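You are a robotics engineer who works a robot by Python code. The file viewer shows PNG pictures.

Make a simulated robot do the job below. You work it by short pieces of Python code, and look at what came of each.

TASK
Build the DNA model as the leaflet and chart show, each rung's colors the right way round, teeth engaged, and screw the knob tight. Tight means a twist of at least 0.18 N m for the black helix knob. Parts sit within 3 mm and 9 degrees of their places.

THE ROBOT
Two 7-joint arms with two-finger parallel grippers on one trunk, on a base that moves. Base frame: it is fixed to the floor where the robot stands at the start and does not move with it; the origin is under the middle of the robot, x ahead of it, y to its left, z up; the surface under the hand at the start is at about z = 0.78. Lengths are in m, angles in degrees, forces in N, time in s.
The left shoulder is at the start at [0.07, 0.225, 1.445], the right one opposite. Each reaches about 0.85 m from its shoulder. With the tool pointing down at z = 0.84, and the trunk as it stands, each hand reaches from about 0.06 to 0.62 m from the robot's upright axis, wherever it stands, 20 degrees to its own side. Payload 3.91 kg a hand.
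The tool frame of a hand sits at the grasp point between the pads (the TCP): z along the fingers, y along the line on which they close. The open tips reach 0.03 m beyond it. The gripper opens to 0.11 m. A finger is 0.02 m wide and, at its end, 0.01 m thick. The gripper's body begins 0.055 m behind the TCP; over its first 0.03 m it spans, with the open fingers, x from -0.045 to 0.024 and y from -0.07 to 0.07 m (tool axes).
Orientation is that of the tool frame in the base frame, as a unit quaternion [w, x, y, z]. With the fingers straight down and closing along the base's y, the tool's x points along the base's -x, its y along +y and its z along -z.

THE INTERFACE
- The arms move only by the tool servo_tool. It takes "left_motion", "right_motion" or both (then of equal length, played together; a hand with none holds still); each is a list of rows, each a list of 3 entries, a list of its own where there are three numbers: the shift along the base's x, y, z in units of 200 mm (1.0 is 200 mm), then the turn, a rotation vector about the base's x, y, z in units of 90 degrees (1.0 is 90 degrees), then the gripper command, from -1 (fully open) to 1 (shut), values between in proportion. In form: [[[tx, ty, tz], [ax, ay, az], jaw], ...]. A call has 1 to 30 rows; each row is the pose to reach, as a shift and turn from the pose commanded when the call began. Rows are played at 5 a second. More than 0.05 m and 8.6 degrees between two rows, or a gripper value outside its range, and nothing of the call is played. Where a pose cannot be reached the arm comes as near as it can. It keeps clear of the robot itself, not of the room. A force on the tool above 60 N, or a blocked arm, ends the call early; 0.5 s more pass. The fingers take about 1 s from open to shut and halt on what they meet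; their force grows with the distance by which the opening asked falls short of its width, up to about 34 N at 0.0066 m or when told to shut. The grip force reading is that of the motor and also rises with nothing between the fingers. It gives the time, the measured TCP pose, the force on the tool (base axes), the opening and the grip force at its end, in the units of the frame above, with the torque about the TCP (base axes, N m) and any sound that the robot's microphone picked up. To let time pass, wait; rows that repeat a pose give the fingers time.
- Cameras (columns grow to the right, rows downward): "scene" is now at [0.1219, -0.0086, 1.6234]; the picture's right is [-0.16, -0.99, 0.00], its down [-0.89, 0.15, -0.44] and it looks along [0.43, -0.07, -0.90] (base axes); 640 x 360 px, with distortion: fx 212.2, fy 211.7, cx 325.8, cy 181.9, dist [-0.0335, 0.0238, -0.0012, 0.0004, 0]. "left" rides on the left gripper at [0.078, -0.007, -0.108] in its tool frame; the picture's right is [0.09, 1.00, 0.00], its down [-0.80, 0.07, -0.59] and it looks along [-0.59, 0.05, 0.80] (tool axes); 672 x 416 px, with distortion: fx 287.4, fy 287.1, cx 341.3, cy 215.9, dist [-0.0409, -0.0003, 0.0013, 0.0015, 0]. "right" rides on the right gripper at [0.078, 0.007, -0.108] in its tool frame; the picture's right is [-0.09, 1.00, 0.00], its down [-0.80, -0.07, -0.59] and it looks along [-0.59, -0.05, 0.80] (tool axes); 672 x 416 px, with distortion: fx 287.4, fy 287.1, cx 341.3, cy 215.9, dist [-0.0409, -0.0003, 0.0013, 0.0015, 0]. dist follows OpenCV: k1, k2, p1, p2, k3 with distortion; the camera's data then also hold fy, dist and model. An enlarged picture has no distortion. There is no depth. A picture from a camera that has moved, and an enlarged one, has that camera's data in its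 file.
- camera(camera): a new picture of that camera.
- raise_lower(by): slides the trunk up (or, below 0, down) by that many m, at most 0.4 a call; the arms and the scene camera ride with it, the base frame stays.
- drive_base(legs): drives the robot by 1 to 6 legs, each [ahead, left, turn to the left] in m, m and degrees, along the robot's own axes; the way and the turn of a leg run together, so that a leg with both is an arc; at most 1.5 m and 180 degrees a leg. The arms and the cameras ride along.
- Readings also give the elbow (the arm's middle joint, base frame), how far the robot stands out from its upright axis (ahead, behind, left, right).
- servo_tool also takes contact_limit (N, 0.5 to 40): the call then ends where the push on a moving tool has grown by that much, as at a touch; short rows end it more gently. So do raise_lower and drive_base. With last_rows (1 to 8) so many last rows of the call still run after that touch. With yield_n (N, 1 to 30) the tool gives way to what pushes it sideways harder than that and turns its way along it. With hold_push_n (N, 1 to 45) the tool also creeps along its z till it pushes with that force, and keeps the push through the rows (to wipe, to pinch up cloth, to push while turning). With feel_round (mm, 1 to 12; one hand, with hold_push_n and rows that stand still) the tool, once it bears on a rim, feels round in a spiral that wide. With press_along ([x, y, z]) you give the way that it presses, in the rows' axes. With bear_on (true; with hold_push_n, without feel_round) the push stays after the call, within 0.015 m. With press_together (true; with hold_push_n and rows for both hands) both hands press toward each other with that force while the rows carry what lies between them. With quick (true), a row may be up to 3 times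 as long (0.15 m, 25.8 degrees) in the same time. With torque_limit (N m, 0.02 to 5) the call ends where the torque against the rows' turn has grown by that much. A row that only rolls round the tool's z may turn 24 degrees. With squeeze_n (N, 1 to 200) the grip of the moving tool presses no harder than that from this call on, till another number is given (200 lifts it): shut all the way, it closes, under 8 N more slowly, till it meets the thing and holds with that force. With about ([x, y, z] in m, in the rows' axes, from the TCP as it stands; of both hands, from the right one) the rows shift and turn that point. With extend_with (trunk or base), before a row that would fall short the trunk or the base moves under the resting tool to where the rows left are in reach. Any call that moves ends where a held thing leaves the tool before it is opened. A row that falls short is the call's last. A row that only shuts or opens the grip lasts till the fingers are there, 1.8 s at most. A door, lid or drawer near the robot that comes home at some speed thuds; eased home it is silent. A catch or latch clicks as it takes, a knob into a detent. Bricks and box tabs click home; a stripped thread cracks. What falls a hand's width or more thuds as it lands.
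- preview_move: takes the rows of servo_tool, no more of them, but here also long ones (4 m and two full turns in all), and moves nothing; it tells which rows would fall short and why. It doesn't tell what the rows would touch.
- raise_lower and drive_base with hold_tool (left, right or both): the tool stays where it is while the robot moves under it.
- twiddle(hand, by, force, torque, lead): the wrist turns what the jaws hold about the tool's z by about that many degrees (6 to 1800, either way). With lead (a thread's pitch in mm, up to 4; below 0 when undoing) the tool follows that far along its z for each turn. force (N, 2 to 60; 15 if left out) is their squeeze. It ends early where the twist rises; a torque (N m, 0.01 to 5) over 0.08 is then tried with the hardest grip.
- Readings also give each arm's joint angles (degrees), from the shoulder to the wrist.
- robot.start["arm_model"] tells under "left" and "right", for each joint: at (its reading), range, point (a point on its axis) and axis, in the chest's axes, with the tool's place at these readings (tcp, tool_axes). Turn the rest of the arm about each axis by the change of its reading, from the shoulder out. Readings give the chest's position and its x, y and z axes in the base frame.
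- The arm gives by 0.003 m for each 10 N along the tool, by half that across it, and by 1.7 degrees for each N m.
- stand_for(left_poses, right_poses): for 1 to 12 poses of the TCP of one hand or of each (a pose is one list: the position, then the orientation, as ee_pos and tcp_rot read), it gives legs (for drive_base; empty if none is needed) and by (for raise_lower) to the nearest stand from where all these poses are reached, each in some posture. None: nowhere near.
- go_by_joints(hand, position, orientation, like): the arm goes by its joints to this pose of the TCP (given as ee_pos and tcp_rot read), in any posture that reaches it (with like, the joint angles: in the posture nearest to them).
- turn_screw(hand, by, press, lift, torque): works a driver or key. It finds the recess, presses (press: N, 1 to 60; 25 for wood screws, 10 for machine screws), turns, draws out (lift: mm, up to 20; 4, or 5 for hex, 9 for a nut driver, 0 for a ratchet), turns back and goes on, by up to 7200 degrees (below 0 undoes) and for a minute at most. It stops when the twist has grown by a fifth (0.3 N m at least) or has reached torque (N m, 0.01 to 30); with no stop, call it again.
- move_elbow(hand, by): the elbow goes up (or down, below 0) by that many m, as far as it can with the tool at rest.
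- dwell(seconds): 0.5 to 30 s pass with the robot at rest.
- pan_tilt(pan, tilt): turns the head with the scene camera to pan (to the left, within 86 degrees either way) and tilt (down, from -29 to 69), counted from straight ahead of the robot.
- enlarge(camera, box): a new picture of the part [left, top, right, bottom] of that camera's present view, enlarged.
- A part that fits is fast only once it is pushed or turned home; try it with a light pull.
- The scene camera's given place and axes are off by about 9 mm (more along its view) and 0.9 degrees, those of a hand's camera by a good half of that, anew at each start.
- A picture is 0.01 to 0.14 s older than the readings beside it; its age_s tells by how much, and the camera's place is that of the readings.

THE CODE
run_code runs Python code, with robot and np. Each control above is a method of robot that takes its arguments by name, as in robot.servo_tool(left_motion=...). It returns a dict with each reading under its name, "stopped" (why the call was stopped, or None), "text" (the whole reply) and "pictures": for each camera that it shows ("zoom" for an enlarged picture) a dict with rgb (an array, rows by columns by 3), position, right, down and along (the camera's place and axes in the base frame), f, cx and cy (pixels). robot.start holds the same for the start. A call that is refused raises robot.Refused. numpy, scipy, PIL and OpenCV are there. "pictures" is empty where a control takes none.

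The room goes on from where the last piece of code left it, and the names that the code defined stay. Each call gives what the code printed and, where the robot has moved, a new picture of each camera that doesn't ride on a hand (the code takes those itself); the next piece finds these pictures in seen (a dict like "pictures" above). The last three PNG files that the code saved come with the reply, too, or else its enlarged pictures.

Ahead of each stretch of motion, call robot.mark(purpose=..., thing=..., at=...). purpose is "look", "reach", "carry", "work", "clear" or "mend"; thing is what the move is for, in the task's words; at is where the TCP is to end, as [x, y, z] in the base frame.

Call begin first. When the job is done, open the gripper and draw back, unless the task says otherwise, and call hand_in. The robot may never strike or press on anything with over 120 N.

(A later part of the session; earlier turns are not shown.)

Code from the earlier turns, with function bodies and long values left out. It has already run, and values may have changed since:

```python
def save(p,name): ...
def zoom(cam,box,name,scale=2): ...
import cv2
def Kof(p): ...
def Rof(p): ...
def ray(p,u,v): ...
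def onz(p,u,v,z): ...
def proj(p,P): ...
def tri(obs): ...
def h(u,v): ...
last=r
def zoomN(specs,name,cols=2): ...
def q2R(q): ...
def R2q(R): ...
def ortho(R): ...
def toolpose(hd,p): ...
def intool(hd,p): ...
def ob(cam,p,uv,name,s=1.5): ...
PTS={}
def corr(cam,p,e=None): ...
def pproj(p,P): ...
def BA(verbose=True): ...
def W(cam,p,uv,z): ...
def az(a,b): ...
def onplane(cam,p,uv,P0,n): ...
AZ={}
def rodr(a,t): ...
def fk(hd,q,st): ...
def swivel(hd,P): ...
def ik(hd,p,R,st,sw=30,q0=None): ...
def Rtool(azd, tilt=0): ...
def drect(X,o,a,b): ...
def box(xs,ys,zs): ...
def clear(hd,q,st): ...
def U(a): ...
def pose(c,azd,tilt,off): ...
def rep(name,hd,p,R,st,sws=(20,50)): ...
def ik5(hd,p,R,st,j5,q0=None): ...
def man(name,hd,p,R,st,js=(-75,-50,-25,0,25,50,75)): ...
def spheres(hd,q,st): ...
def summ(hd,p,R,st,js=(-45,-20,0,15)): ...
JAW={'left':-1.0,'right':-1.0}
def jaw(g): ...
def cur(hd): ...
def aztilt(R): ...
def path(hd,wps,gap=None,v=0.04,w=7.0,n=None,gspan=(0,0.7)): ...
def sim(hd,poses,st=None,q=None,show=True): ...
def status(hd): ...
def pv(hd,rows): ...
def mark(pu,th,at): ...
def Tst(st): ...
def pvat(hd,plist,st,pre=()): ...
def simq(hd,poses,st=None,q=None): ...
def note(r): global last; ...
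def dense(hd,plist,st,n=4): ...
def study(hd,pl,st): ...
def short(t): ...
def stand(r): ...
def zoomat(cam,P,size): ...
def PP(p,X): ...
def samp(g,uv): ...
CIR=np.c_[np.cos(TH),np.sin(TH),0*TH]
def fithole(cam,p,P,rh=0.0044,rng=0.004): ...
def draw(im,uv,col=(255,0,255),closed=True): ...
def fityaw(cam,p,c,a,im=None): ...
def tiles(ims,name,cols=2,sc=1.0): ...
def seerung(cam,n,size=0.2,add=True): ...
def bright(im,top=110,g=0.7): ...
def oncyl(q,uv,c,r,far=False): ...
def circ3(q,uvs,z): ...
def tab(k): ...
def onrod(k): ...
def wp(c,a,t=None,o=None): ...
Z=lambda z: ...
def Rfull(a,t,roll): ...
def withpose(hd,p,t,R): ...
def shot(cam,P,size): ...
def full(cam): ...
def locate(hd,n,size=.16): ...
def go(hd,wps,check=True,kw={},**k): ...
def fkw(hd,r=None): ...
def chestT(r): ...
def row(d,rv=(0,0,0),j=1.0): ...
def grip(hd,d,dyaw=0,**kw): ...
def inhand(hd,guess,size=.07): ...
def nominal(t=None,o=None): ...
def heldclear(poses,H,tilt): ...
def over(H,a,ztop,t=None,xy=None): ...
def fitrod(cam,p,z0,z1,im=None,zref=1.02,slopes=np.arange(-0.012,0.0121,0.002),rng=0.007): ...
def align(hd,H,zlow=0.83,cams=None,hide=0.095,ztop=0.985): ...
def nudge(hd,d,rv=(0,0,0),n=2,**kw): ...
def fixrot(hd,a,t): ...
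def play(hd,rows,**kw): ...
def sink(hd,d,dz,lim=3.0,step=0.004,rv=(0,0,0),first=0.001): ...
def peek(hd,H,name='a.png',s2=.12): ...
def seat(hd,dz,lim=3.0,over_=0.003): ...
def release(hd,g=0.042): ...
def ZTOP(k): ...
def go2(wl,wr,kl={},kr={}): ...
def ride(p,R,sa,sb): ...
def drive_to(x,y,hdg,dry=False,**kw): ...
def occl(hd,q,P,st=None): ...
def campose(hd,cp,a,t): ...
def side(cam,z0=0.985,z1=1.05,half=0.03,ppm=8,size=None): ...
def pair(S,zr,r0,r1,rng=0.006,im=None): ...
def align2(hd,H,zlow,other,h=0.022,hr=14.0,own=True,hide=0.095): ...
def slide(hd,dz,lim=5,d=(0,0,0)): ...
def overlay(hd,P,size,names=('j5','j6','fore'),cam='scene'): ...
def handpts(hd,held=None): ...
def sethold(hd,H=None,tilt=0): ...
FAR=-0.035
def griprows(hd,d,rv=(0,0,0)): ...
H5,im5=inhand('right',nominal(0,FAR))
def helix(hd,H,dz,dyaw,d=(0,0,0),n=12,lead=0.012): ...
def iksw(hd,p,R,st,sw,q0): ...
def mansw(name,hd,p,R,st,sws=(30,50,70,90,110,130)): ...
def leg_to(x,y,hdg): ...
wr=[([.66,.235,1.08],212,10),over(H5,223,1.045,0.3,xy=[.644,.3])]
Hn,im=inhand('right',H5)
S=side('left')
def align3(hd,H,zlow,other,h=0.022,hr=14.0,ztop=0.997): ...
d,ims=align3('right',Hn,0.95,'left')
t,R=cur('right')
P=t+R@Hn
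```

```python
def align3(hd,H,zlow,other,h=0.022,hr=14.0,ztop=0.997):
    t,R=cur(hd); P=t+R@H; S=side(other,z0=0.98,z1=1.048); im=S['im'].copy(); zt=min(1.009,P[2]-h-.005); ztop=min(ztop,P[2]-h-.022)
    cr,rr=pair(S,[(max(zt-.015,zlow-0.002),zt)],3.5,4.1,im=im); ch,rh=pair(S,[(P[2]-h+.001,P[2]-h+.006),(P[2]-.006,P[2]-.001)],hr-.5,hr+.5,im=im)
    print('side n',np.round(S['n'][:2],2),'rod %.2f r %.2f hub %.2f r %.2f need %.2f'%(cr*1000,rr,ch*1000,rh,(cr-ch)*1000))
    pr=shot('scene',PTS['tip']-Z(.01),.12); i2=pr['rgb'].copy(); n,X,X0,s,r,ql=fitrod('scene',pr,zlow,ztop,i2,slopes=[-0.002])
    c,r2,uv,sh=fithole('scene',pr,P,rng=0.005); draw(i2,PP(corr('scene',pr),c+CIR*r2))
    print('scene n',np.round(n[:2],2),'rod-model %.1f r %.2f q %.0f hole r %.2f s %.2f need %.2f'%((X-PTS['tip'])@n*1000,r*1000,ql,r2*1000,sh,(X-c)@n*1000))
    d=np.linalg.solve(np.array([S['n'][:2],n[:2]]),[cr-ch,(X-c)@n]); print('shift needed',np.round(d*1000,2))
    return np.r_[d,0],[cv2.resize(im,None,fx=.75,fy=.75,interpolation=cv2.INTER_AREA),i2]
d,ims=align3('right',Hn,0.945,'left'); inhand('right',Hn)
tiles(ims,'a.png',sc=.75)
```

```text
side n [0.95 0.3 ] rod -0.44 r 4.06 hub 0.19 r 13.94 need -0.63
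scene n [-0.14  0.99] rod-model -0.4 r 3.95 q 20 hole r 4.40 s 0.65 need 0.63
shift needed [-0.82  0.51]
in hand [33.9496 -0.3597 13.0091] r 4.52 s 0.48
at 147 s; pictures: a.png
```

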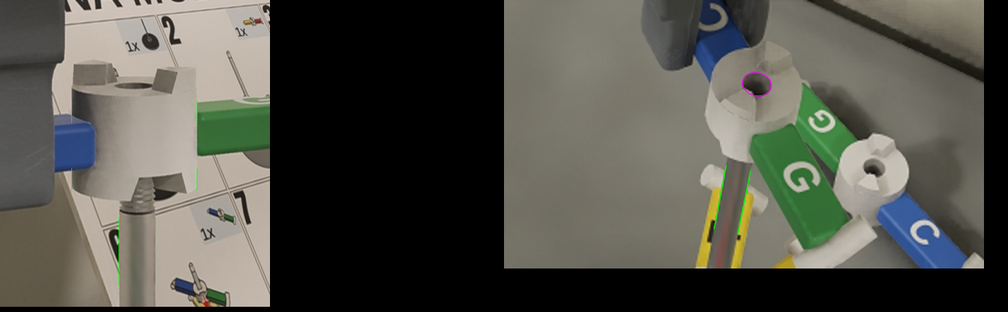

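```python
def sink(hd,d,dz,lim=5.0,step=0.003,rv=(0,0,0),first=0.0):
    d=np.array(d,float); n=int(np.ceil((dz-first)/step)); rv=np.array(rv,float)
    rows=[row(d-Z(first),rv,JAW[hd]),row(d-Z(first+.0007),rv,JAW[hd])]+[row(d-Z(first+(dz-first)*(i+1)/n),rv,JAW[hd]) for i in range(n)]
    t=robot.preview_move(**{hd+'_motion':rows})['text']
    if not t.startswith('every'): print(t); raise RuntimeError('reach')
    return play(hd,rows,contact_limit=lim)
def note(r):
    global last
    last=r
    if r['stopped']: print('STOPPED:',r['stopped'][:110])
    for k in r:
        if k not in robot.start and 'joints allow' not in k and 'stopped in' not in k and 'mean force' not in k: print(k,':',r[k])
    return r
def top(hd,H): t,R=cur(hd); return t+R@H
r=sink('right',d*1.1,0.02,lim=6,step=0.0025); P=top('right',Hn); print(P)
if not r['stopped']:
    r=seat('right',P[2]-ZTOP(5),lim=6,over_=0.0015); P=top('right',Hn); print(P,ZTOP(5))
tiles([shot('left',P-Z(.0),.2)['rgb'][::-1,::-1],shot('scene',P-Z(.02),.12)['rgb']],'a.png')
```

```text
STOPPED: stopped in row 10 (right hand): the force on the tool changed by as much as was asked; the commanded pose now 
right [0.6694 0.3236 1.0281] az 223.1 tilt 0.4 roll -0.0 gap 0.0138 gf 33.8 F [0.3, 0.6, -0.1] M [0.05, -0.04, 0.0] q [ 41  -5  -4  51 -48 -92  34] {'rodhand': (28, 'hand')}
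  chest [0.0667, 0.1855, 1.4442] t 149.3
[0.6449 0.3002 1.0149]
at 149 s; pictures: scene, a.png
```

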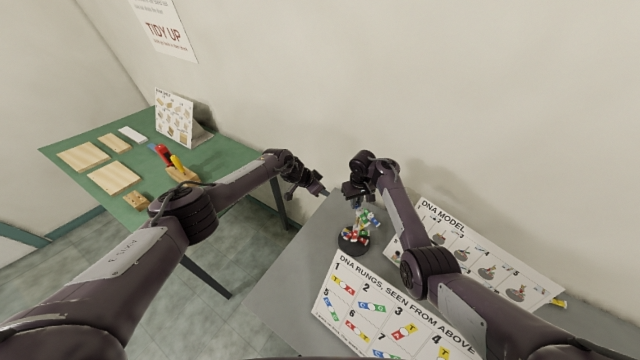

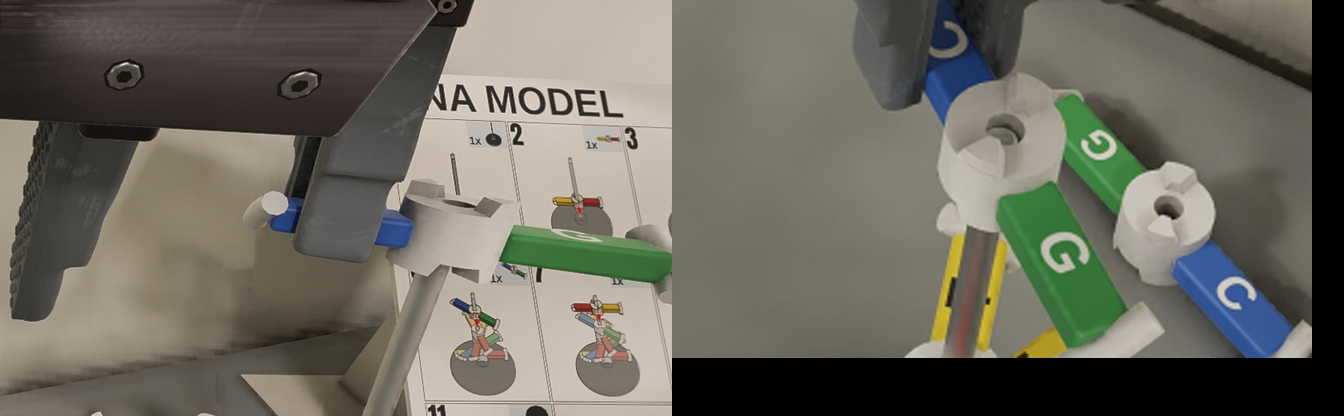

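```python
d,ims=align3('right',Hn,0.94,'left')
assert np.linalg.norm(d)<0.0015
r=sink('right',d,0.009,lim=6,step=0.002); P=top('right',Hn); print(P)
if not r['stopped']:
    r=seat('right',P[2]-ZTOP(5),lim=6,over_=0.0015); P=top('right',Hn); print(P,ZTOP(5))
tiles([shot('left',P+Z(.02),.25)['rgb'][::-1,::-1],shot('scene',P-Z(.02),.12)['rgb']],'a.png')
```

```text
side n [0.95 0.3 ] rod -0.81 r 3.94 hub -1.13 r 13.88 need 0.31
scene n [-0.14  0.99] rod-model -0.2 r 4.00 q 19 hole r 4.45 s 0.52 need 0.66
shift needed [0.11 0.68]
right [0.669  0.3263 1.0184] az 223.1 tilt 0.1 roll -0.0 gap 0.0138 gf 34.7 F [0.4, -1.5, 0.2] M [-0.06, 0.02, 0.08] q [ 41  -4  -6  49 -46 -90  33] {'rodhand': (29, 'hand')}
  chest [0.0671, 0.185, 1.4447] t 151.2
[0.6445 0.3028 1.0053]
sim right 12 err0 [ 47  -3 -18  26 -31 -69  24] {'rodarm': (14, 'flange', 11), 'rodhand': (8, 'hand', 5)}
right [0.6697 0.3258 0.934 ] az 223.1 tilt 0.1 roll -0.1 gap 0.0138 gf 33.6 F [-1.0, -2.6, 0.4] M [-0.06, 0.01, 0.02] q [ 46  -3 -17  29 -33 -71  25] {'rodarm': (19, 'flange'), 'rodhand': (7, 'hand')}
  chest [0.0668, 0.1852, 1.4446] t 155.6
[0.6452 0.3023 0.921 ] 0.9212
at 156 s; pictures: scene, a.png
```

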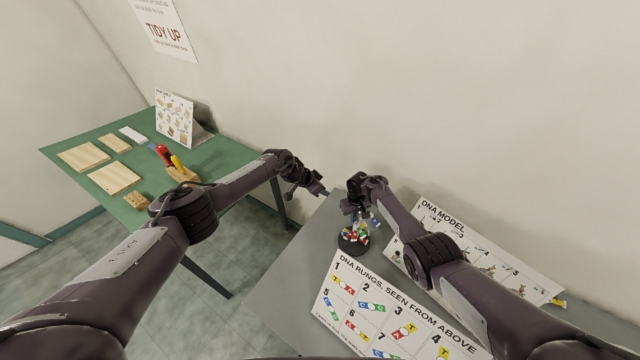

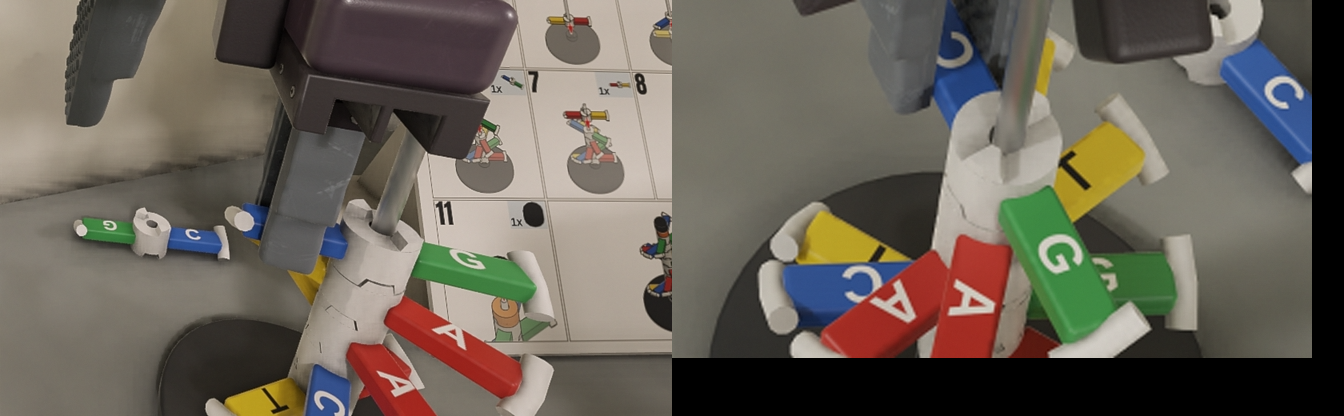

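```python
t,R=cur('right')
mark('clear','C-G rung 5',t+Z(.13))
release('right'); sethold('right')
AZ['AT_R2']=275.0
t=cur('right')[0]
wr=[(t+Z(.04)+U(43)*.002,223,0),(t+Z(.115)+U(43)*.008,223,2),([.68,.27,1.10],220,14),([.66,.15,1.12],215,24)]
rows,poses=path('right',wr,v=.035); qr=sim('right',poses); pv('right',rows)
for C in ((0.11,-0.07,-9,1.4445),(0.11,-0.11,-9,1.4445),(0.11,-0.08,-16,1.4445)):
    C2=C[:3]+(1.33,); print(C)
    pr=[poses[3],poses[6],poses[-1]]; pr=[ride(p,R_,stand(last),C) for p,R_ in pr]; print(pr[-1][0])
    pl=[(np.array([.64,-.43,1.0]),Rtool(230,10)),pose(tab('AT_R2')+Z(.15),275,0,FAR),pose(tab('AT_R2')+Z(.114),275,0,FAR)]
    print('R',short(pvat('right',pr+pl,C))); q=sim('right',dense('right',pr+pl,C)[12:],C,qr); print(clear('right',q,C2))
    for a,o in ((235.3,0),(55.3,FAR)):
        pl=[cur('left'),(np.array([.75,.37,1.02]),Rtool((a+148)/2,12)),pose(tab('CG_L1')+Z(.15),a,0,o),pose(tab('CG_L1')+Z(.114),a,0,o)]
        print('L',a,short(pvat('left',pl,C))); q=sim('left',dense('left',pl,C)[3:],C); print(clear('left',q,C2))
        mansw('  CGL1','left',*pose(tab('CG_L1'),a,0,o),C2,(0,45,90))
```

```text
right [0.6694 0.3246 0.934 ] az 223.1 tilt 0.1 roll -0.1 gap 0.0419 gf 0.0 F [-0.3, -0.7, -0.3] M [0.02, 0.0, 0.0] q [ 45  -3 -17  30 -33 -71  26] {'rodarm': (18, 'flange'), 'rodhand': (6, 'hand')}
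  chest [0.0674, 0.1851, 1.4439] t 157.6
sim right 12 err0 [ 19 -16  33 103 -63 -98  17] {'rodarm': (24, 'flange', 0), 'rodhand': (7, 'hand', 0)}
preview: every row is in reach
(0.11, -0.07, -9, 1.4445)
[ 0.5939 -0.4139  1.1206]
R ok
sim right 12 err0 [ 51   5 -17  19 -38 -63 -63] {'wall': (31, 'hand', 7)}
{'chart': (229, 'upper'), 'leaf': (82, 'fore'), 'wall': (31, 'hand'), 'rodarm': (615, 'j6'), 'rodhand': (627, 'hand')}
L 235.3 row 4  the arm is stretched 0.033 0.0
sim left 13 err13 [ 55  18  12   7   0 -61  43] {'leaf': (62, 'hand', 12), 'wall': (27, 'hand', 8)}
{'chart': (78, 'upper'), 'leaf': (33, 'hand'), 'wall': (35, 'hand'), 'rodarm': (27, 'j5'), 'rodhand': (73, 'hand')}
L 55.3 ok
sim left 13 err6 [  65   16 -147    9  -35   47    8] {'leaf': (61, 'hand', 12), 'wall': (49, 'hand', 8), 'rodhand': (62, 'hand', 6)}
{'chart': (90, 'upper'), 'leaf': (45, 'j5'), 'wall': (54, 'hand'), 'rodarm': (70, 'j6'), 'rodhand': (74, 'hand')}
  CGL1 0 [  47   14   13   21    0  -70 -135] {'chart': (39, 'upper'), 'rodarm': (38, 'fore')}
  CGL1 45 [  51   18    4   13  -20  -65 -114] {'rodarm': (21, 'j5')}
  CGL1 90 [  54   19    1    8  -22  -62 -112] {'rodarm': (20, 'j5')}
(0.11, -0.11, -9, 1.4445)
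[ 0.5939 -0.4539  1.1206]
R ok
sim right 12 err0 [ 50   3 -20  21 -40 -64 -56] {'wall': (31, 'hand', 7)}
{'chart': (250, 'upper'), 'leaf': (84, 'j6'), 'wall': (31, 'hand'), 'rodarm': (616, 'j6'), 'rodhand': (627, 'hand')}
L 235.3 row 3, 4  joint 4 at its end (1 is at the shoulder) 0.014 5.0
sim left 13 err19 [ 54  21  14   7   0 -60  39] {'leaf': (63, 'hand', 12), 'wall': (31, 'hand', 8), 'rodhand': (69, 'hand', 12)}
{'chart': (79, 'upper'), 'leaf': (27, 'hand'), 'wall': (40, 'hand'), 'rodarm': (29, 'j5'), 'rodhand': (68, 'hand')}
L 55.3 row 4  the arm is stretched 0.004 0.0
sim left 13 err9 [  64   20 -147    9  -32   48    7] {'leaf': (59, 'hand', 12), 'wall': (50, 'hand', 8), 'rodhand': (62, 'hand', 6)}
{'chart': (89, 'upper'), 'leaf': (45, 'j5'), 'wall': (57, 'hand'), 'rodarm': (65, 'j6'), 'rodhand': (71, 'hand')}
(0.11, -0.08, -16, 1.4445)
[ 0.5484 -0.4803  1.1206]
R row 6  the arm is stretched 0.009 0.0
sim right 12 err5 [ 56  -8  -7   7  -2 -63 -99] {'leaf': (68, 'hand', 11), 'wall': (32, 'hand', 7)}
{'chart': (220, 'upper'), 'leaf': (46, 'fore'), 'wall': (35, 'hand'), 'rodarm': (611, 'j6'), 'rodhand': (626, 'hand')}
L 235.3 ok
sim left 13 err14 [  62   27 -132    7  -42   42  172] {'leaf': (64, 'hand', 12), 'wall': (28, 'hand', 8)}
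{'chart': (96, 'upper'), 'leaf': (33, 'hand'), 'wall': (36, 'hand'), 'rodarm': (68, 'j6'), 'rodhand': (71, 'hand')}
  CGL1 0 [ 52  26  18   7   0 -63  40] {'wall': (26, 'hand'), 'rodarm': (38, 'fore')}
  CGL1 45 [ 52  26  18   7   0 -63  40] {'wall': (26, 'hand'), 'rodarm': (38, 'fore')}
  CGL1 90 [ 52  26  18   7   0 -63  40] {'wall': (26, 'hand'), 'rodarm': (38, 'fore')}
L 55.3 ok
sim left 13 err1 [  71   31 -142   27  -35   39    7] {'leaf': (64, 'hand', 8), 'wall': (49, 'hand', 8), 'rodhand': (62, 'hand', 6)}
{'chart': (135, 'upper'), 'leaf': (46, 'j5'), 'wall': (49, 'hand'), 'rodarm': (77, 'j6'), 'rodhand': (79, 'hand')}
  CGL1 0 [  35   18   23   37    0  -76 -137] {'chart': (2, 'upper')}
  CGL1 45 [ 42  28   5  22 -41 -64 -95] {'rodarm': (14, 'fore')}
  CGL1 90 [ 50  30  -8  12 -47 -54 -87] {'rodarm': (24, 'j5')}
at 158 s; pictures: scene
```

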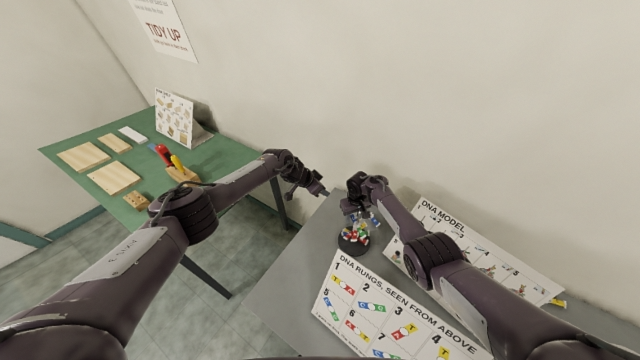

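```python
mark('reach','A-T rung 6',wp(tab('AT_R2'),275,0,FAR)[0])
wr=[(t+Z(.04)+U(43)*.002,223,0),(t+Z(.115)+U(43)*.008,223,2),([.68,.27,1.10],220,14),([.655,.14,1.125],212,26)]
go('right',wr,v=.035)
drive_to(0.146,-0.05,-12,dry=True)
C=(0.15,-0.05,-12,1.4445); s0=np.array(stand(last)); q=None
for u in np.linspace(.1,1,10):
    st=tuple(s0+u*(np.array(C)-s0)); q=sim('left',[cur('left')],st,q,show=False)
print(np.round(q),clear('left',q,C),short(pvat('left',[cur('left')],C)))
tiles([shot('left',np.r_[PTS['tip'][:2],.89],.14)['rgb'][::-1,::-1],shot('scene',np.r_[PTS['tip'][:2],.88],.16)['rgb']],'a.png',sc=.75)
```

```text
sim right 12 err0 [ 17 -16  33 107 -62 -96  19] {'rodarm': (24, 'flange', 0), 'rodhand': (7, 'hand', 0)}
preview: every row is in reach
STOPPED: stopped in row 6 (right hand): the arm was blocked (arm near the robot's body); the commanded pose is now the 
stops so far : 1
right [0.6723 0.3297 1.0389] az 223.3 tilt 2.0 roll 0.1 gap 0.0419 gf 0.0 F [-0.4, 0.2, -0.3] M [-0.01, -0.01, 0.0] q [ 36  -8 -13  60  17 -94 -22] {'rodhand': (43, 'hand')}
  chest [0.068, 0.1858, 1.4434] t 160.2
  miss mm [ 17.3 189.7 -86.1]
left ends [ 0.8192 -0.1635  1.0279] {'leaf': (9, 'hand'), 'wall': (-53, 'hand'), 'rodarm': (90, 'flange'), 'rodhand': (43, 'hand'), 'tipleaf': (43, '')}
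right ends [ 0.7286 -0.2771  1.0435] {'leaf': (2, 'hand'), 'wall': (11, 'hand'), 'rodhand': (16, 'hand'), 'tipleaf': (13, ''), 'tiprod': (56, '')}
leg [0.06159143439402013, -0.24205504673759914, -35.0]
[ 36.  88. -80.  68. -16.  30.  68.] {'chart': (199, 'hand'), 'leaf': (307, 'hand'), 'wall': (200, 'hand'), 'rodarm': (197, 'flange'), 'rodhand': (133, 'hand')} ok
at 160 s; pictures: scene, a.png
```

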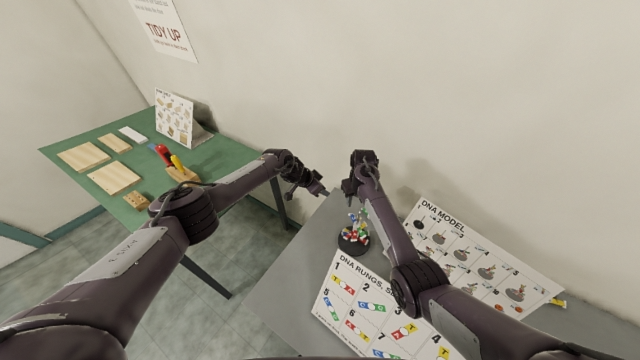

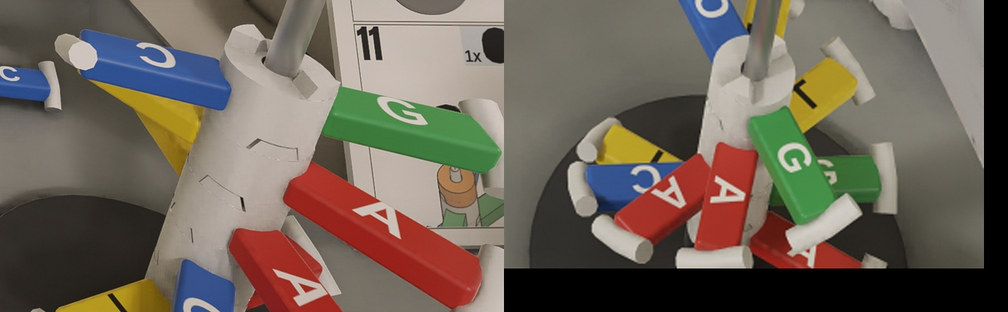

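```python
t=cur('right')[0]
wr=[(t+[.004,0,.03],240,2),([.68,.26,1.10],255,4),([.665,.15,1.122],262,8)]
r=go('right',wr,v=.03,w=6)
drive_to(0.146,-0.05,-12,dry=True)
```

```text
sim right 12 err0 [  22   -5   14   94   -6 -113  -65] {'rodhand': (40, 'hand', 4)}
preview: every row is in reach
stops so far : 1
right [0.6657 0.1528 1.1194] az 261.8 tilt 8.1 roll 0.3 gap 0.0419 gf 0.1 F [0.3, -1.1, -0.5] M [0.01, -0.01, -0.01] q [  23   -5   15   94   -8 -113  -64] {}
  chest [0.0669, 0.1843, 1.4432] t 163.6
  miss mm [ 0.7  2.8 -2.6]
left ends [ 0.8181 -0.165   1.0277] {'leaf': (9, 'hand'), 'wall': (-52, 'hand'), 'rodarm': (89, 'flange'), 'rodhand': (43, 'hand'), 'tipleaf': (42, '')}
right ends [ 0.6206 -0.4189  1.1229] {'chart': (69, 'upper'), 'leaf': (51, 'hand'), 'wall': (78, 'hand'), 'tipleaf': (60, '')}
leg [0.06159143439402013, -0.24205504673759914, -35.0]
at 164 s; pictures: scene
```

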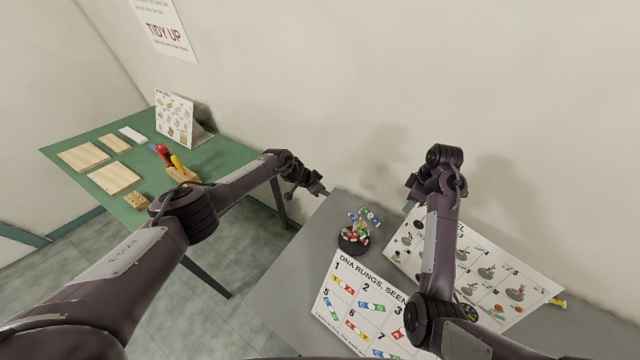

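```python
note(robot.drive_base(legs=[leg_to(0.146,-0.05,-12)],hold_tool='left')); print(last['robot x, y, heading'],last['time']); status('left'); status('right')
st=stand(last); C2=st[:3]+(st[3]-0.10,)
AZ['CG_L1']=55.3
wl=[([.76,.39,1.02],100,14),wp(tab('CG_L1')+Z(.19),60,2,-.015),wp(tab('CG_L1')+Z(.14),55.3,0,FAR)]
wr=[([.665,-.41,1.05],255,3),wp(tab('AT_R2')+Z(.14),275,0,FAR)]
for hd,w,n,a in (('left',wl,'CG_L1',55.3),('right',wr,'AT_R2',275)):
    rows,poses=path(hd,w,v=.03); q=sim(hd,poses); pv(hd,rows); sim(hd,[pose(tab(n)+Z(z),a,0,FAR) for z in (.04,.02,0)],C2,q)
    print(short(pvat(hd,poses+[pose(tab(n)+Z(z+.1),a,0,FAR) for z in (.02,0)],st)))
```

```text
stops so far : 1
[0.1431, -0.0474, -11.7] 169.6
left [0.6761 0.4856 1.0223] az 148.4 tilt 34.2 roll -0.1 gap 0.0415 gf 0.0 F [-0.1, 0.3, -0.6] M [0.03, 0.02, -0.03] q [ 32  89 -76  70 -15  29  68] {}
right [ 0.6275 -0.4106  1.1219] az 227.2 tilt 8.0 roll 0.3 gap 0.0419 gf 0.1 F [-0.7, -0.3, -0.3] M [-0.02, -0.01, -0.01] q [  23   -5   16   94   -8 -113  -64] {}
sim left 18 err0 [  75   36 -119   46  -54   16   -6] {'leaf': (64, 'hand', 17), 'wall': (38, 'hand', 14)}
preview: every row is in reach
sim left 3 err0 [  69   30 -120   35  -50   20   -6] {'leaf': (55, 'j5', 2), 'wall': (49, 'hand', 0)}
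ok
sim right 10 err0 [ 32   2  -1  51 -21 -84 -86] {'wall': (31, 'hand', 9)}
preview: every row is in reach
sim right 3 err0 [ 35   3  -4  41 -18 -75 -88] {'leaf': (55, 'fore', 2), 'wall': (31, 'hand', 0)}
ok
at 170 s; pictures: scene
```

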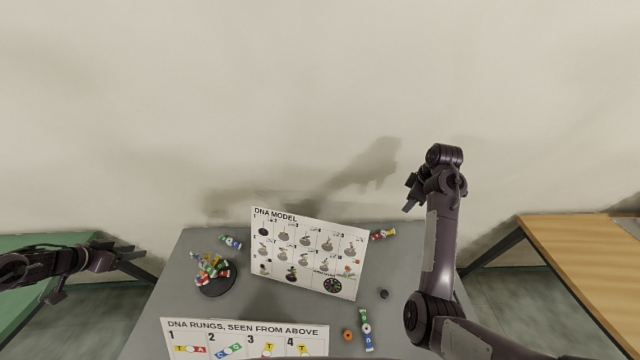

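```python
for n in ('CG_L1','AT_R2','CG_R1','spacer'): seerung('scene',n,.2,add=False)
go2(wl,wr,kl=dict(v=.03),kr=dict(v=.03))
st=stand(last); C2=st[:3]+(st[3]-0.10,)
for hd in ('left','right'): print(clear(hd,np.array(last[hd+'_joint angles']),C2))
tiles([full('left'),full('right'),overlay('left',[.75,.22,1.1],.5,('j5','j6')),overlay('right',[.66,-.36,1.1],.5,('j5','j6'))],'a.png',sc=.8)
```

```text
scene CG_L1 [-0.   0.3] r 4.36 s 0.78 az 55.3 lat 0.2 w 14.6 n9
scene AT_R2 [-0.1 -1.2] r 4.30 s 0.79 az 276.0 lat -0.6 w 17.1 n17
scene CG_R1 [-0.6 -0.7] r 4.31 s 0.89 az 174.3 lat 0.1 w 13.9 n8
scene spacer [-1.2  0.1] r 3.77 s 0.89 
sim left 18 err0 [  75   36 -119   46  -54   16   -6] {'leaf': (64, 'hand', 17), 'wall': (38, 'hand', 14)}
sim right 18 err0 [ 32   2  -1  51 -21 -84 -86] {'wall': (31, 'hand', 17)}
every row is in reach
stops so far : 1
left [0.7688 0.2403 0.9556] az 55.3 tilt 0.2 roll -0.1 gap 0.0415 gf 0.0 F [-0.5, 0.2, -0.3] M [0.02, -0.01, 0.01] q [  73   39 -110   48  -58   10  -10] {'wall': (51, 'hand')}
right [ 0.6913 -0.3751  0.953 ] az 274.9 tilt 0.2 roll 0.1 gap 0.0419 gf 0.1 F [0.2, 0.2, 0.2] M [0.01, -0.01, -0.04] q [ 32   2   0  52 -23 -84 -85] {'wall': (31, 'hand')}
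{'chart': (168, 'upper'), 'leaf': (66, 'hand'), 'wall': (51, 'hand'), 'rodarm': (80, 'j6'), 'rodhand': (78, 'hand')}
{'chart': (175, 'upper'), 'leaf': (64, 'fore'), 'wall': (31, 'hand'), 'rodarm': (616, 'j6'), 'rodhand': (630, 'hand')}
at 174 s; pictures: scene, a.png
```

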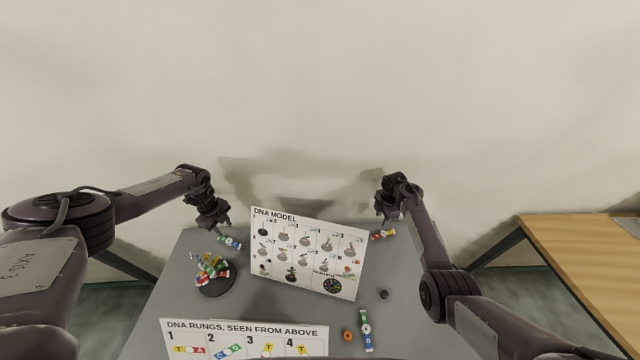

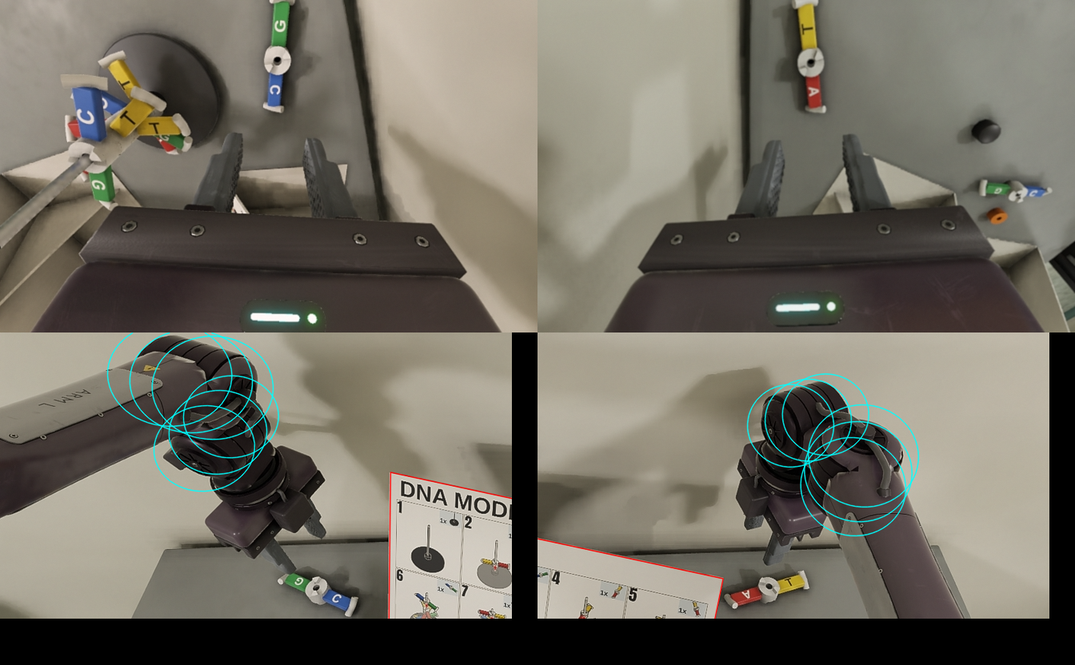

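```python
pk3=shot('right',[0.456,-0.323,0.79],.08); pks=shot('scene',[0.456,-0.323,0.79],.1)
note(robot.raise_lower(by=-0.10)); status('left'); status('right')
cl,al,iml=locate('left','CG_L1',.2); cr,ar,imr=locate('right','AT_R2',.2)
assert abs(al-55.3)<2 and abs(ar-275.5)<2
go2([wp(cl,al,0,FAR)],[wp(cr,ar,0,FAR)],kl=dict(v=.015),kr=dict(v=.015))
cl,al,iml=locate('left','CG_L1',.2); cr,ar,imr=locate('right','AT_R2',.2)
dl=wp(cl,al,0,FAR)[0]-cur('left')[0]; dr=wp(cr,ar,0,FAR)[0]-cur('right')[0]
for d,a in ((dl,al),(dr,ar)): print(d*1000,d@U(a)*1000,d@U(a+90)*1000)
tiles([iml,imr],'a.png',sc=.75)
```

```text
stops so far : 1
left [0.7692 0.239  0.8567] az 55.4 tilt 0.2 roll 0.0 gap 0.0415 gf 0.1 F [-0.4, -0.6, -0.5] M [-0.02, 0.01, 0.0] q [  75   39 -113   48  -57   11   -8] {'wall': (52, 'hand')}
right [ 0.6896 -0.3752  0.8538] az 274.9 tilt 0.2 roll 0.1 gap 0.0419 gf 0.0 F [1.0, 1.2, 0.3] M [-0.01, -0.01, 0.02] q [ 32   2   0  53 -23 -84 -85] {'wall': (32, 'hand')}
locate CG_L1 [0.7889 0.2657 0.8009] [-1.5 -1.2] r 4.31 s 0.85 az 55.3 lat -0.3
locate AT_R2 [ 0.6915 -0.4089  0.8009] [-1.3  0.6] r 4.28 s 0.85 az 275.9 lat -0.0
sim left 5 err0 [  68   31 -115   34  -52   17  -10] {'leaf': (55, 'j5', 4), 'wall': (51, 'hand', 0)}
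sim right 5 err0 [ 34   3  -4  42 -20 -76 -87] {'leaf': (57, 'fore', 4), 'wall': (31, 'hand', 0)}
every row is in reach
stops so far : 1
left [0.7679 0.2364 0.8117] az 55.4 tilt 0.2 roll -0.1 gap 0.0415 gf 0.2 F [0.0, 0.1, -0.2] M [-0.04, -0.01, 0.0] q [  68   32 -114   37  -52   15  -10] {'wall': (52, 'hand')}
right [ 0.6875 -0.3746  0.8133] az 275.9 tilt 0.0 roll 0.0 gap 0.0419 gf 0.1 F [-0.8, -0.1, -0.2] M [0.0, -0.02, -0.03] q [ 33   4  -4  44 -21 -76 -86] {'wall': (34, 'hand')}
locate CG_L1 [0.7889 0.2655 0.8009] [-1.5 -1.4] r 4.29 s 0.82 az 55.3 lat -0.4
locate AT_R2 [ 0.6917 -0.4097  0.8009] [-1.1 -0.3] r 4.29 s 0.81 az 276.0 lat -0.1
[1.046  0.2907 2.1991] 0.8341420761964058 -0.6949107236772605
[ 0.5168 -0.3389  0.5985] 0.39126698263945103 0.47839801342382304
at 177 s; pictures: scene, a.png
```

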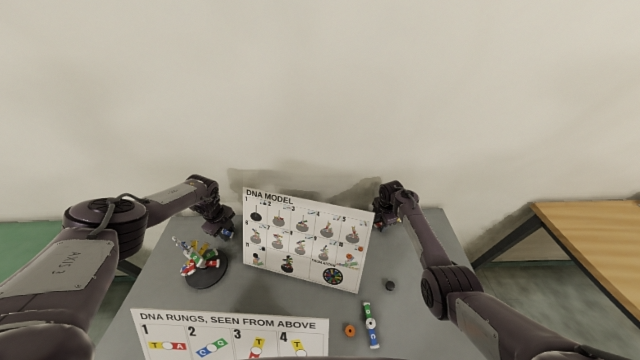

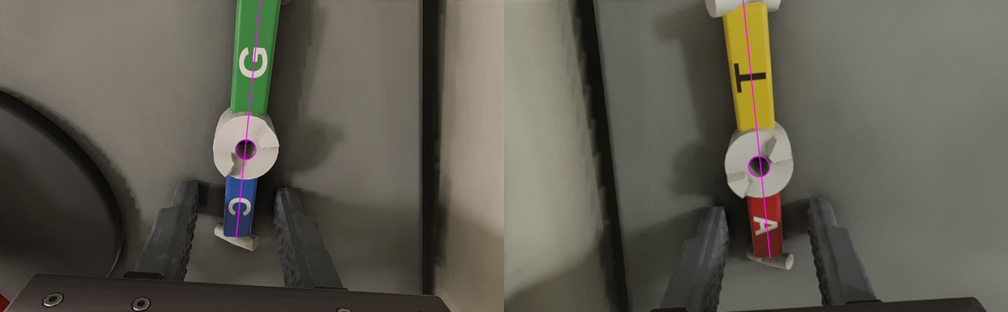

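```python
z3=np.zeros(3)
note(robot.servo_tool(left_motion=griprows('left',z3)[1:],right_motion=griprows('right',z3)[1:])); JAW.update(left=1.0,right=1.0); status('left'); status('right')
assert abs(last['left_finger_gap']-.0138)<.001 and abs(last['right_finger_gap']-.0138)<.001
T6=aztilt(cur('right')[1])[1]; T8=aztilt(cur('left')[1])[1]
mark('carry','A-T rung 6',over(nominal(0,FAR),259,ZTOP(6),0)[0])
note(robot.raise_lower(by=float(last['trunk travel left (down, up)'][1])))
H8,im=inhand('left',nominal(0,FAR)-Z(.001)); H6,im6=inhand('right',nominal(0,FAR)); sethold('left',H8,0); sethold('right',H6,0)
WL=campose('left',[.53,.525,1.065],157,34)
wl=[([.772,.26,1.02],58,1),([.765,.40,1.04],100,14),WL]
wr=[([.68,-.40,1.02],268,1),([.6275,-.41,1.127],227,8)]
go2(wl,wr,kl=dict(v=.035),kr=dict(v=.03))
drive_to(0.065,0.188,22.5,dry=True)
```

```text
stops so far : 1
left [0.7683 0.2363 0.8121] az 55.2 tilt -0.1 roll 0.1 gap 0.0137 gf 34.5 F [-0.4, -0.8, 0.1] M [0.02, -0.01, 0.01] q [  68   33 -114   38  -52   14  -10] {'leaf': (58, 'j5'), 'wall': (52, 'hand')}
right [ 0.6874 -0.3745  0.8128] az 275.8 tilt -0.3 roll -0.4 gap 0.0136 gf 34.0 F [0.1, 0.2, -0.2] M [0.02, -0.03, 0.0] q [ 33   4  -4  44 -21 -76 -86] {'leaf': (59, 'fore'), 'wall': (34, 'hand')}
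stops so far : 1
in hand [35.9399  0.2409 12.0019] r 4.50 s 0.63
in hand [35.1946 -0.4411 13.0026] r 4.48 s 0.54
sim left 21 err0 [ 38  93 -88  78  -7  21  79] {'leaf': (63, 'hand', 0), 'wall': (49, 'hand', 2)}
sim right 21 err0 [  23   -5   15   94   -8 -113  -63] {'wall': (33, 'hand', 0)}
every row is in reach
stops so far : 1
left [0.6486 0.4824 1.0205] az 156.9 tilt 34.0 roll 0.2 gap 0.0137 gf 34.0 F [-0.9, 0.4, -0.7] M [-0.02, 0.0, 0.01] q [ 26  95 -77  80  -5  21  80] {}
right [ 0.6277 -0.4083  1.1266] az 227.4 tilt 8.2 roll 0.2 gap 0.0136 gf 34.4 F [-0.7, 0.1, -0.1] M [0.03, 0.02, -0.01] q [  24   -6   17   94  -11 -114  -62] {}
left ends [0.189  0.9054 1.0256] {}
right ends [0.6724 0.1554 1.1288] {'chart': (71, 'upper'), 'leaf': (40, 'hand'), 'wall': (75, 'hand'), 'tipleaf': (66, '')}
leg [-0.056434367205533374, 0.24533102869662415, 34.2]
at 187 s; pictures: scene, 923_zoom.png, 925_zoom.png
```

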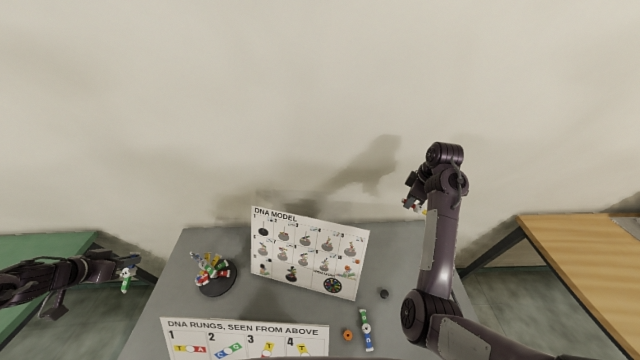

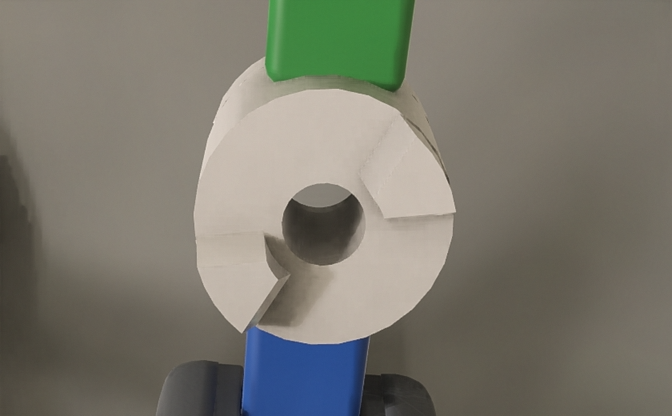

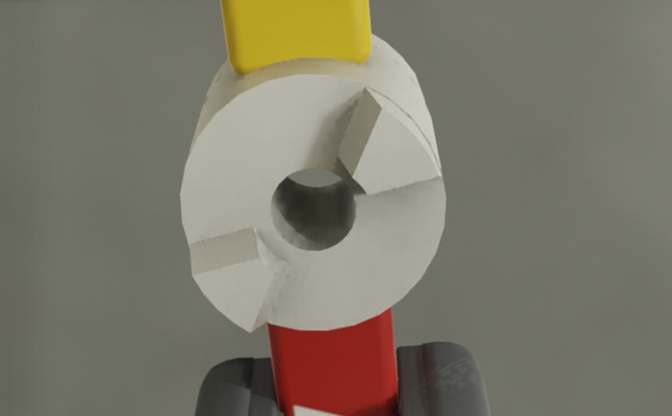

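```python
def note(r):
    global last
    last=r
    if r['stopped']: print('STOPPED:',r['stopped'][:130])
    for k in r:
        if k not in robot.start and not any(s in k for s in ('joints allow','stopped in','mean force','stops so far')): print(k,':',r[k])
    return r
r=note(robot.drive_base(legs=[leg_to(0.065,0.188,22.5)],hold_tool='left')); print(last['robot x, y, heading'],last['time']); status('left'); status('right')
assert not r['stopped']
wr=[([.66,.28,1.09],260,2),over(H6,259,1.044,-0.2,xy=[.6445,.3005])]
heldclear(path('right',wr,v=.03)[1],H6,0)
go('right',wr,v=.03)
note(robot.dwell(seconds=0.5))
Hn,im=inhand('right',H6); P=top('right',Hn); print(P)
d,ims=align3('right',Hn,0.95,'left'); tiles(ims,'a.png')
```

```text
[0.0682, 0.193, 22.3] 192.4
left [0.6517 0.4786 1.0218] az 156.6 tilt 33.9 roll -0.1 gap 0.0137 gf 33.6 F [0.9, 0.4, -0.6] M [-0.02, 0.0, 0.02] q [ 59  22 -75  61 -43 -14  64] {}
right [0.6714 0.1558 1.1274] az 261.2 tilt 8.1 roll 0.3 gap 0.0136 gf 34.0 F [1.0, -0.2, -0.4] M [0.0, 0.0, 0.0] q [  24   -6   17   95  -11 -114  -62] {}
held vs rod mm 9 row 8
sim right 9 err0 [  33   -8  -11   66   -4 -100  -39] {'rodhand': (24, 'hand', 6)}
preview: every row is in reach
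right [0.6507 0.3368 1.0559] az 259.3 tilt 0.2 roll -0.1 gap 0.0136 gf 33.5 F [0.0, 0.0, -0.3] M [-0.01, 0.02, 0.01] q [  32   -8  -11   68   -5 -100  -38] {'rodhand': (30, 'hand')}
  chest [0.0714, 0.1965, 1.4452] t 194.6
  miss mm [-0.1  1.6 -1. ]
in hand [35.1486 -0.3435 13.0025] r 4.50 s 0.62
[0.6448 0.302  1.0429]
side n [0.89 0.45] rod 0.12 r 3.88 hub 2.19 r 14.44 need -2.06
scene n [-0.13  0.99] rod-model -0.3 r 3.95 q 14 hole r 4.39 s 0.69 need 0.19
shift needed [-2.26 -0.09]
at 195 s; pictures: scene, a.png
```

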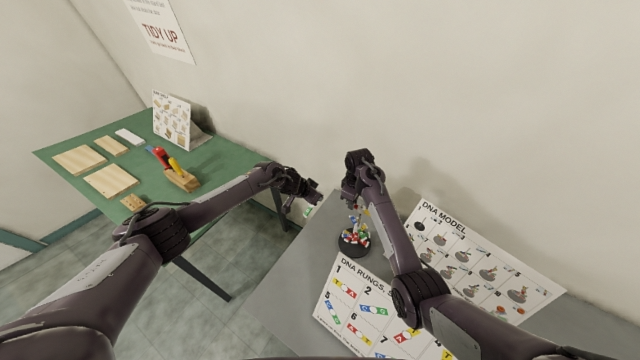

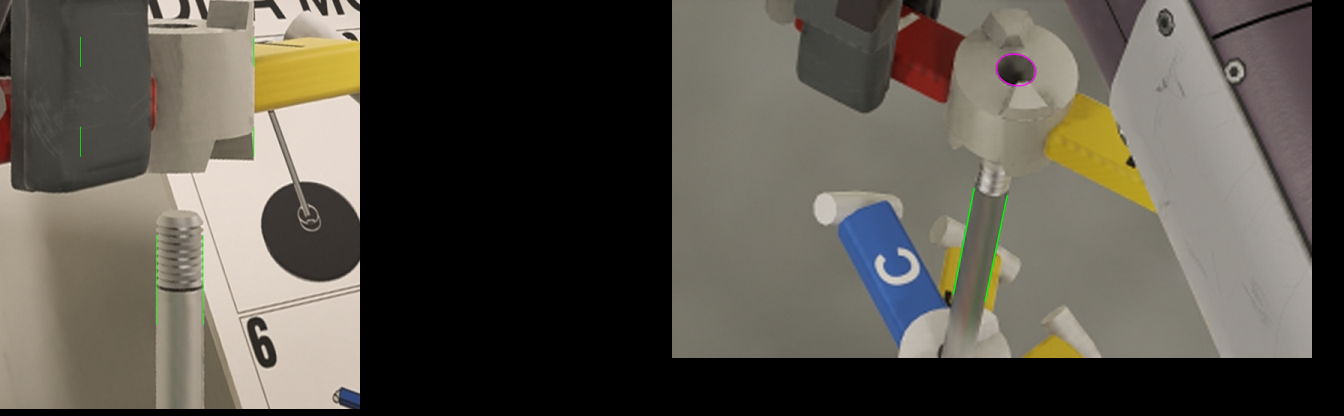

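```python
def align3(hd,H,zlow,other,h=0.022,hr=14.0,ztop=0.997,edge=0):
    t,R=cur(hd); P=t+R@H; S=side(other,z0=0.98,z1=1.048); im=S['im'].copy(); zt=min(1.009,P[2]-h-.007); ztop=min(ztop,P[2]-h-.022)
    cr,rr=pair(S,[(max(zt-.015,zlow-0.002),zt)],3.5,4.1,im=im); ch,rh=pair(S,[(P[2]-h+.001,P[2]-h+.006),(P[2]-.006,P[2]-.001)],hr-.5,hr+.5,im=im)
    ch+=edge*(rh-hr+.05)/1000
    print('side n',np.round(S['n'][:2],2),'rod %.2f r %.2f hub %.2f r %.2f need %.2f'%(cr*1000,rr,ch*1000,rh,(cr-ch)*1000))
    pr=shot('scene',PTS['tip']-Z(.005),.12); i2=pr['rgb'].copy(); n,X,X0,s,r,ql=fitrod('scene',pr,zlow,ztop,i2,slopes=[-0.002],rng=0.003)
    c,r2,uv,sh=fithole('scene',pr,P,rng=0.005); draw(i2,PP(corr('scene',pr),c+CIR*r2))
    print('scene n',np.round(n[:2],2),'rod-model %.1f r %.2f q %.0f hole r %.2f s %.2f need %.2f'%((X-PTS['tip'])@n*1000,r*1000,ql,r2*1000,sh,(X-c)@n*1000))
    d=np.linalg.solve(np.array([S['n'][:2],n[:2]]),[cr-ch,(X-c)@n]); print('shift needed',np.round(d*1000,2))
    return np.r_[d,0],[cv2.resize(im,None,fx=.75,fy=.75,interpolation=cv2.INTER_AREA),i2]
def thread(hd,H,measure,zend=1.005,tries=4):
    for i in range(tries):
        d,ims=measure(); P=top(hd,H)
        if np.linalg.norm(d)>0.0016: print('offset too large'); return False,ims
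        r=sink(hd,d*0.9,P[2]-zend,lim=6,step=0.003); print(top(hd,H))
        if not r['stopped']: return True,ims
    return False,ims
meas=lambda:align3('right',Hn,0.945,'left',edge=-1)
d,ims=meas(); nudge('right',d*0.9-Z(.005),n=3)
ok,ims=thread('right',Hn,meas)
if ok:
    P=top('right',Hn); r=seat('right',P[2]-ZTOP(6),lim=6,over_=0.0015); P=top('right',Hn); print(P,ZTOP(6))
    ims=[shot('left',P-Z(.02),.14)['rgb'][::-1,::-1],shot('scene',P-Z(.02),.14)['rgb']]
tiles(ims,'a.png',sc=.75)
```

```text
side n [0.89 0.45] rod 0.12 r 3.88 hub 1.82 r 14.50 need -1.70
scene n [-0.13  0.99] rod-model -0.3 r 3.95 q 13 hole r 4.40 s 0.70 need 0.19
shift needed [-1.88 -0.05]
right [0.6478 0.3363 1.0524] az 259.3 tilt 0.2 roll -0.1 gap 0.0136 gf 34.5 F [0.2, 0.0, 0.2] M [-0.02, 0.01, 0.0] q [  31   -8  -11   68   -5 -100  -38] {'rodhand': (29, 'hand')}
  chest [0.0716, 0.1964, 1.4452] t 196.8
side n [0.89 0.45] rod 0.19 r 3.94 hub -1.18 r 14.25 need 1.36
scene n [-0.13  0.99] rod-model -0.2 r 4.00 q 12 hole r 4.38 s 0.72 need -0.54
shift needed [ 1.69 -0.33]
offset too large
at 197 s; pictures: scene, a.png
```

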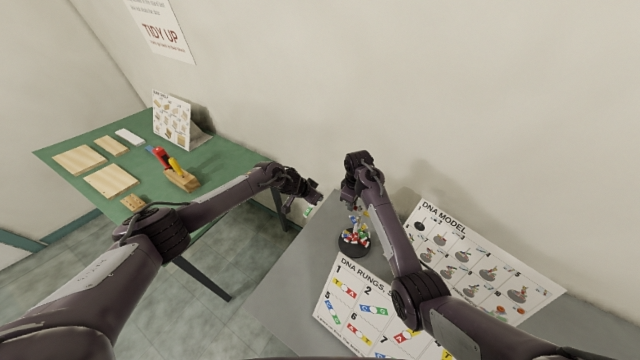

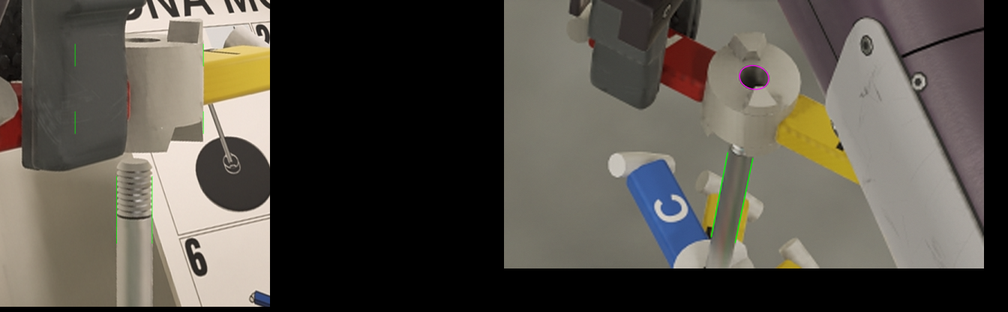

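```python
def thread(hd,H,measure,zend=1.005,tries=4,tol=0.002):
    for i in range(tries):
        d,ims=measure(); P=top(hd,H)
        if np.linalg.norm(d)>tol: print('offset too large'); return False,ims
        r=sink(hd,d*0.8,P[2]-zend,lim=6,step=0.003); print(top(hd,H))
        if not r['stopped']: return True,ims
    return False,ims
ok,ims=thread('right',Hn,meas)
if ok:
    P=top('right',Hn); r=seat('right',P[2]-ZTOP(6),lim=6,over_=0.0015); P=top('right',Hn); print(P,ZTOP(6))
    ims=[shot('left',P-Z(.02),.14)['rgb'][::-1,::-1],shot('scene',P-Z(.02),.14)['rgb']]
tiles(ims,'a.png',sc=.75)
```

```text
side n [0.89 0.45] rod 0.19 r 3.94 hub -1.05 r 14.50 need 1.24
scene n [-0.13  0.99] rod-model -0.2 r 4.00 q 12 hole r 4.40 s 0.72 need -0.53
shift needed [ 1.55 -0.33]
STOPPED: stopped in row 12 (right hand): the force on the tool changed by as much as was asked; the commanded pose now lies on the row's li
right [0.6509 0.3378 1.0293] az 259.1 tilt -0.2 roll -0.0 gap 0.0136 gf 34.3 F [-0.3, -1.8, 0.1] M [-0.05, 0.0, -0.01] q [ 32  -8 -12  64  -5 -96 -38] {'rodhand': (29, 'hand')}
  chest [0.0721, 0.1953, 1.4453] t 199.7
[0.6446 0.3032 1.0164]
side n [0.89 0.45] rod -0.69 r 4.06 hub -0.05 r 14.25 need -0.64
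scene n [-0.13  0.99] rod-model -0.3 r 4.00 q 12 hole r 4.41 s 0.58 need -0.70
shift needed [-0.33 -0.75]
STOPPED: stopped in row 5 (right hand): the force on the tool changed by as much as was asked; the commanded pose now lies on the row's lin
right [0.6507 0.3379 1.0291] az 259.1 tilt -0.5 roll -0.2 gap 0.0136 gf 34.0 F [0.0, -1.3, -0.2] M [-0.03, -0.03, 0.01] q [ 32  -8 -12  64  -5 -96 -38] {'rodhand': (28, 'hand')}
  chest [0.0724, 0.1953, 1.4454] t 201.2
[0.6444 0.3032 1.0164]
side n [0.89 0.45] rod -0.75 r 4.00 hub -0.18 r 14.19 need -0.58
scene n [-0.13  0.99] rod-model -0.2 r 4.05 q 11 hole r 4.40 s 0.57 need -0.83
shift needed [-0.21 -0.86]
right [0.6486 0.3352 1.0183] az 259.1 tilt -0.1 roll -0.2 gap 0.0136 gf 33.9 F [0.7, 0.9, 0.3] M [0.02, 0.02, 0.01] q [ 31  -7 -12  63  -5 -95 -38] {'rodhand': (28, 'hand')}
  chest [0.0722, 0.1966, 1.4449] t 202.8
[0.6423 0.3006 1.0054]
sim right 10 err0 [ 33  -7 -13  50  -5 -83 -38] {'rodarm': (33, 'flange', 9), 'rodhand': (8, 'hand', 7)}
right [0.6493 0.337  0.956 ] az 259.0 tilt -0.5 roll -0.2 gap 0.0136 gf 33.9 F [1.5, -1.2, 3.6] M [-0.05, 0.01, 0.06] q [ 33  -7 -13  51  -5 -84 -37] {'rodarm': (38, 'flange'), 'rodhand': (8, 'hand')}
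  chest [0.0721, 0.195, 1.4461] t 206.2
[0.6429 0.3023 0.9433] 0.9432
at 206 s; pictures: scene, a.png
```

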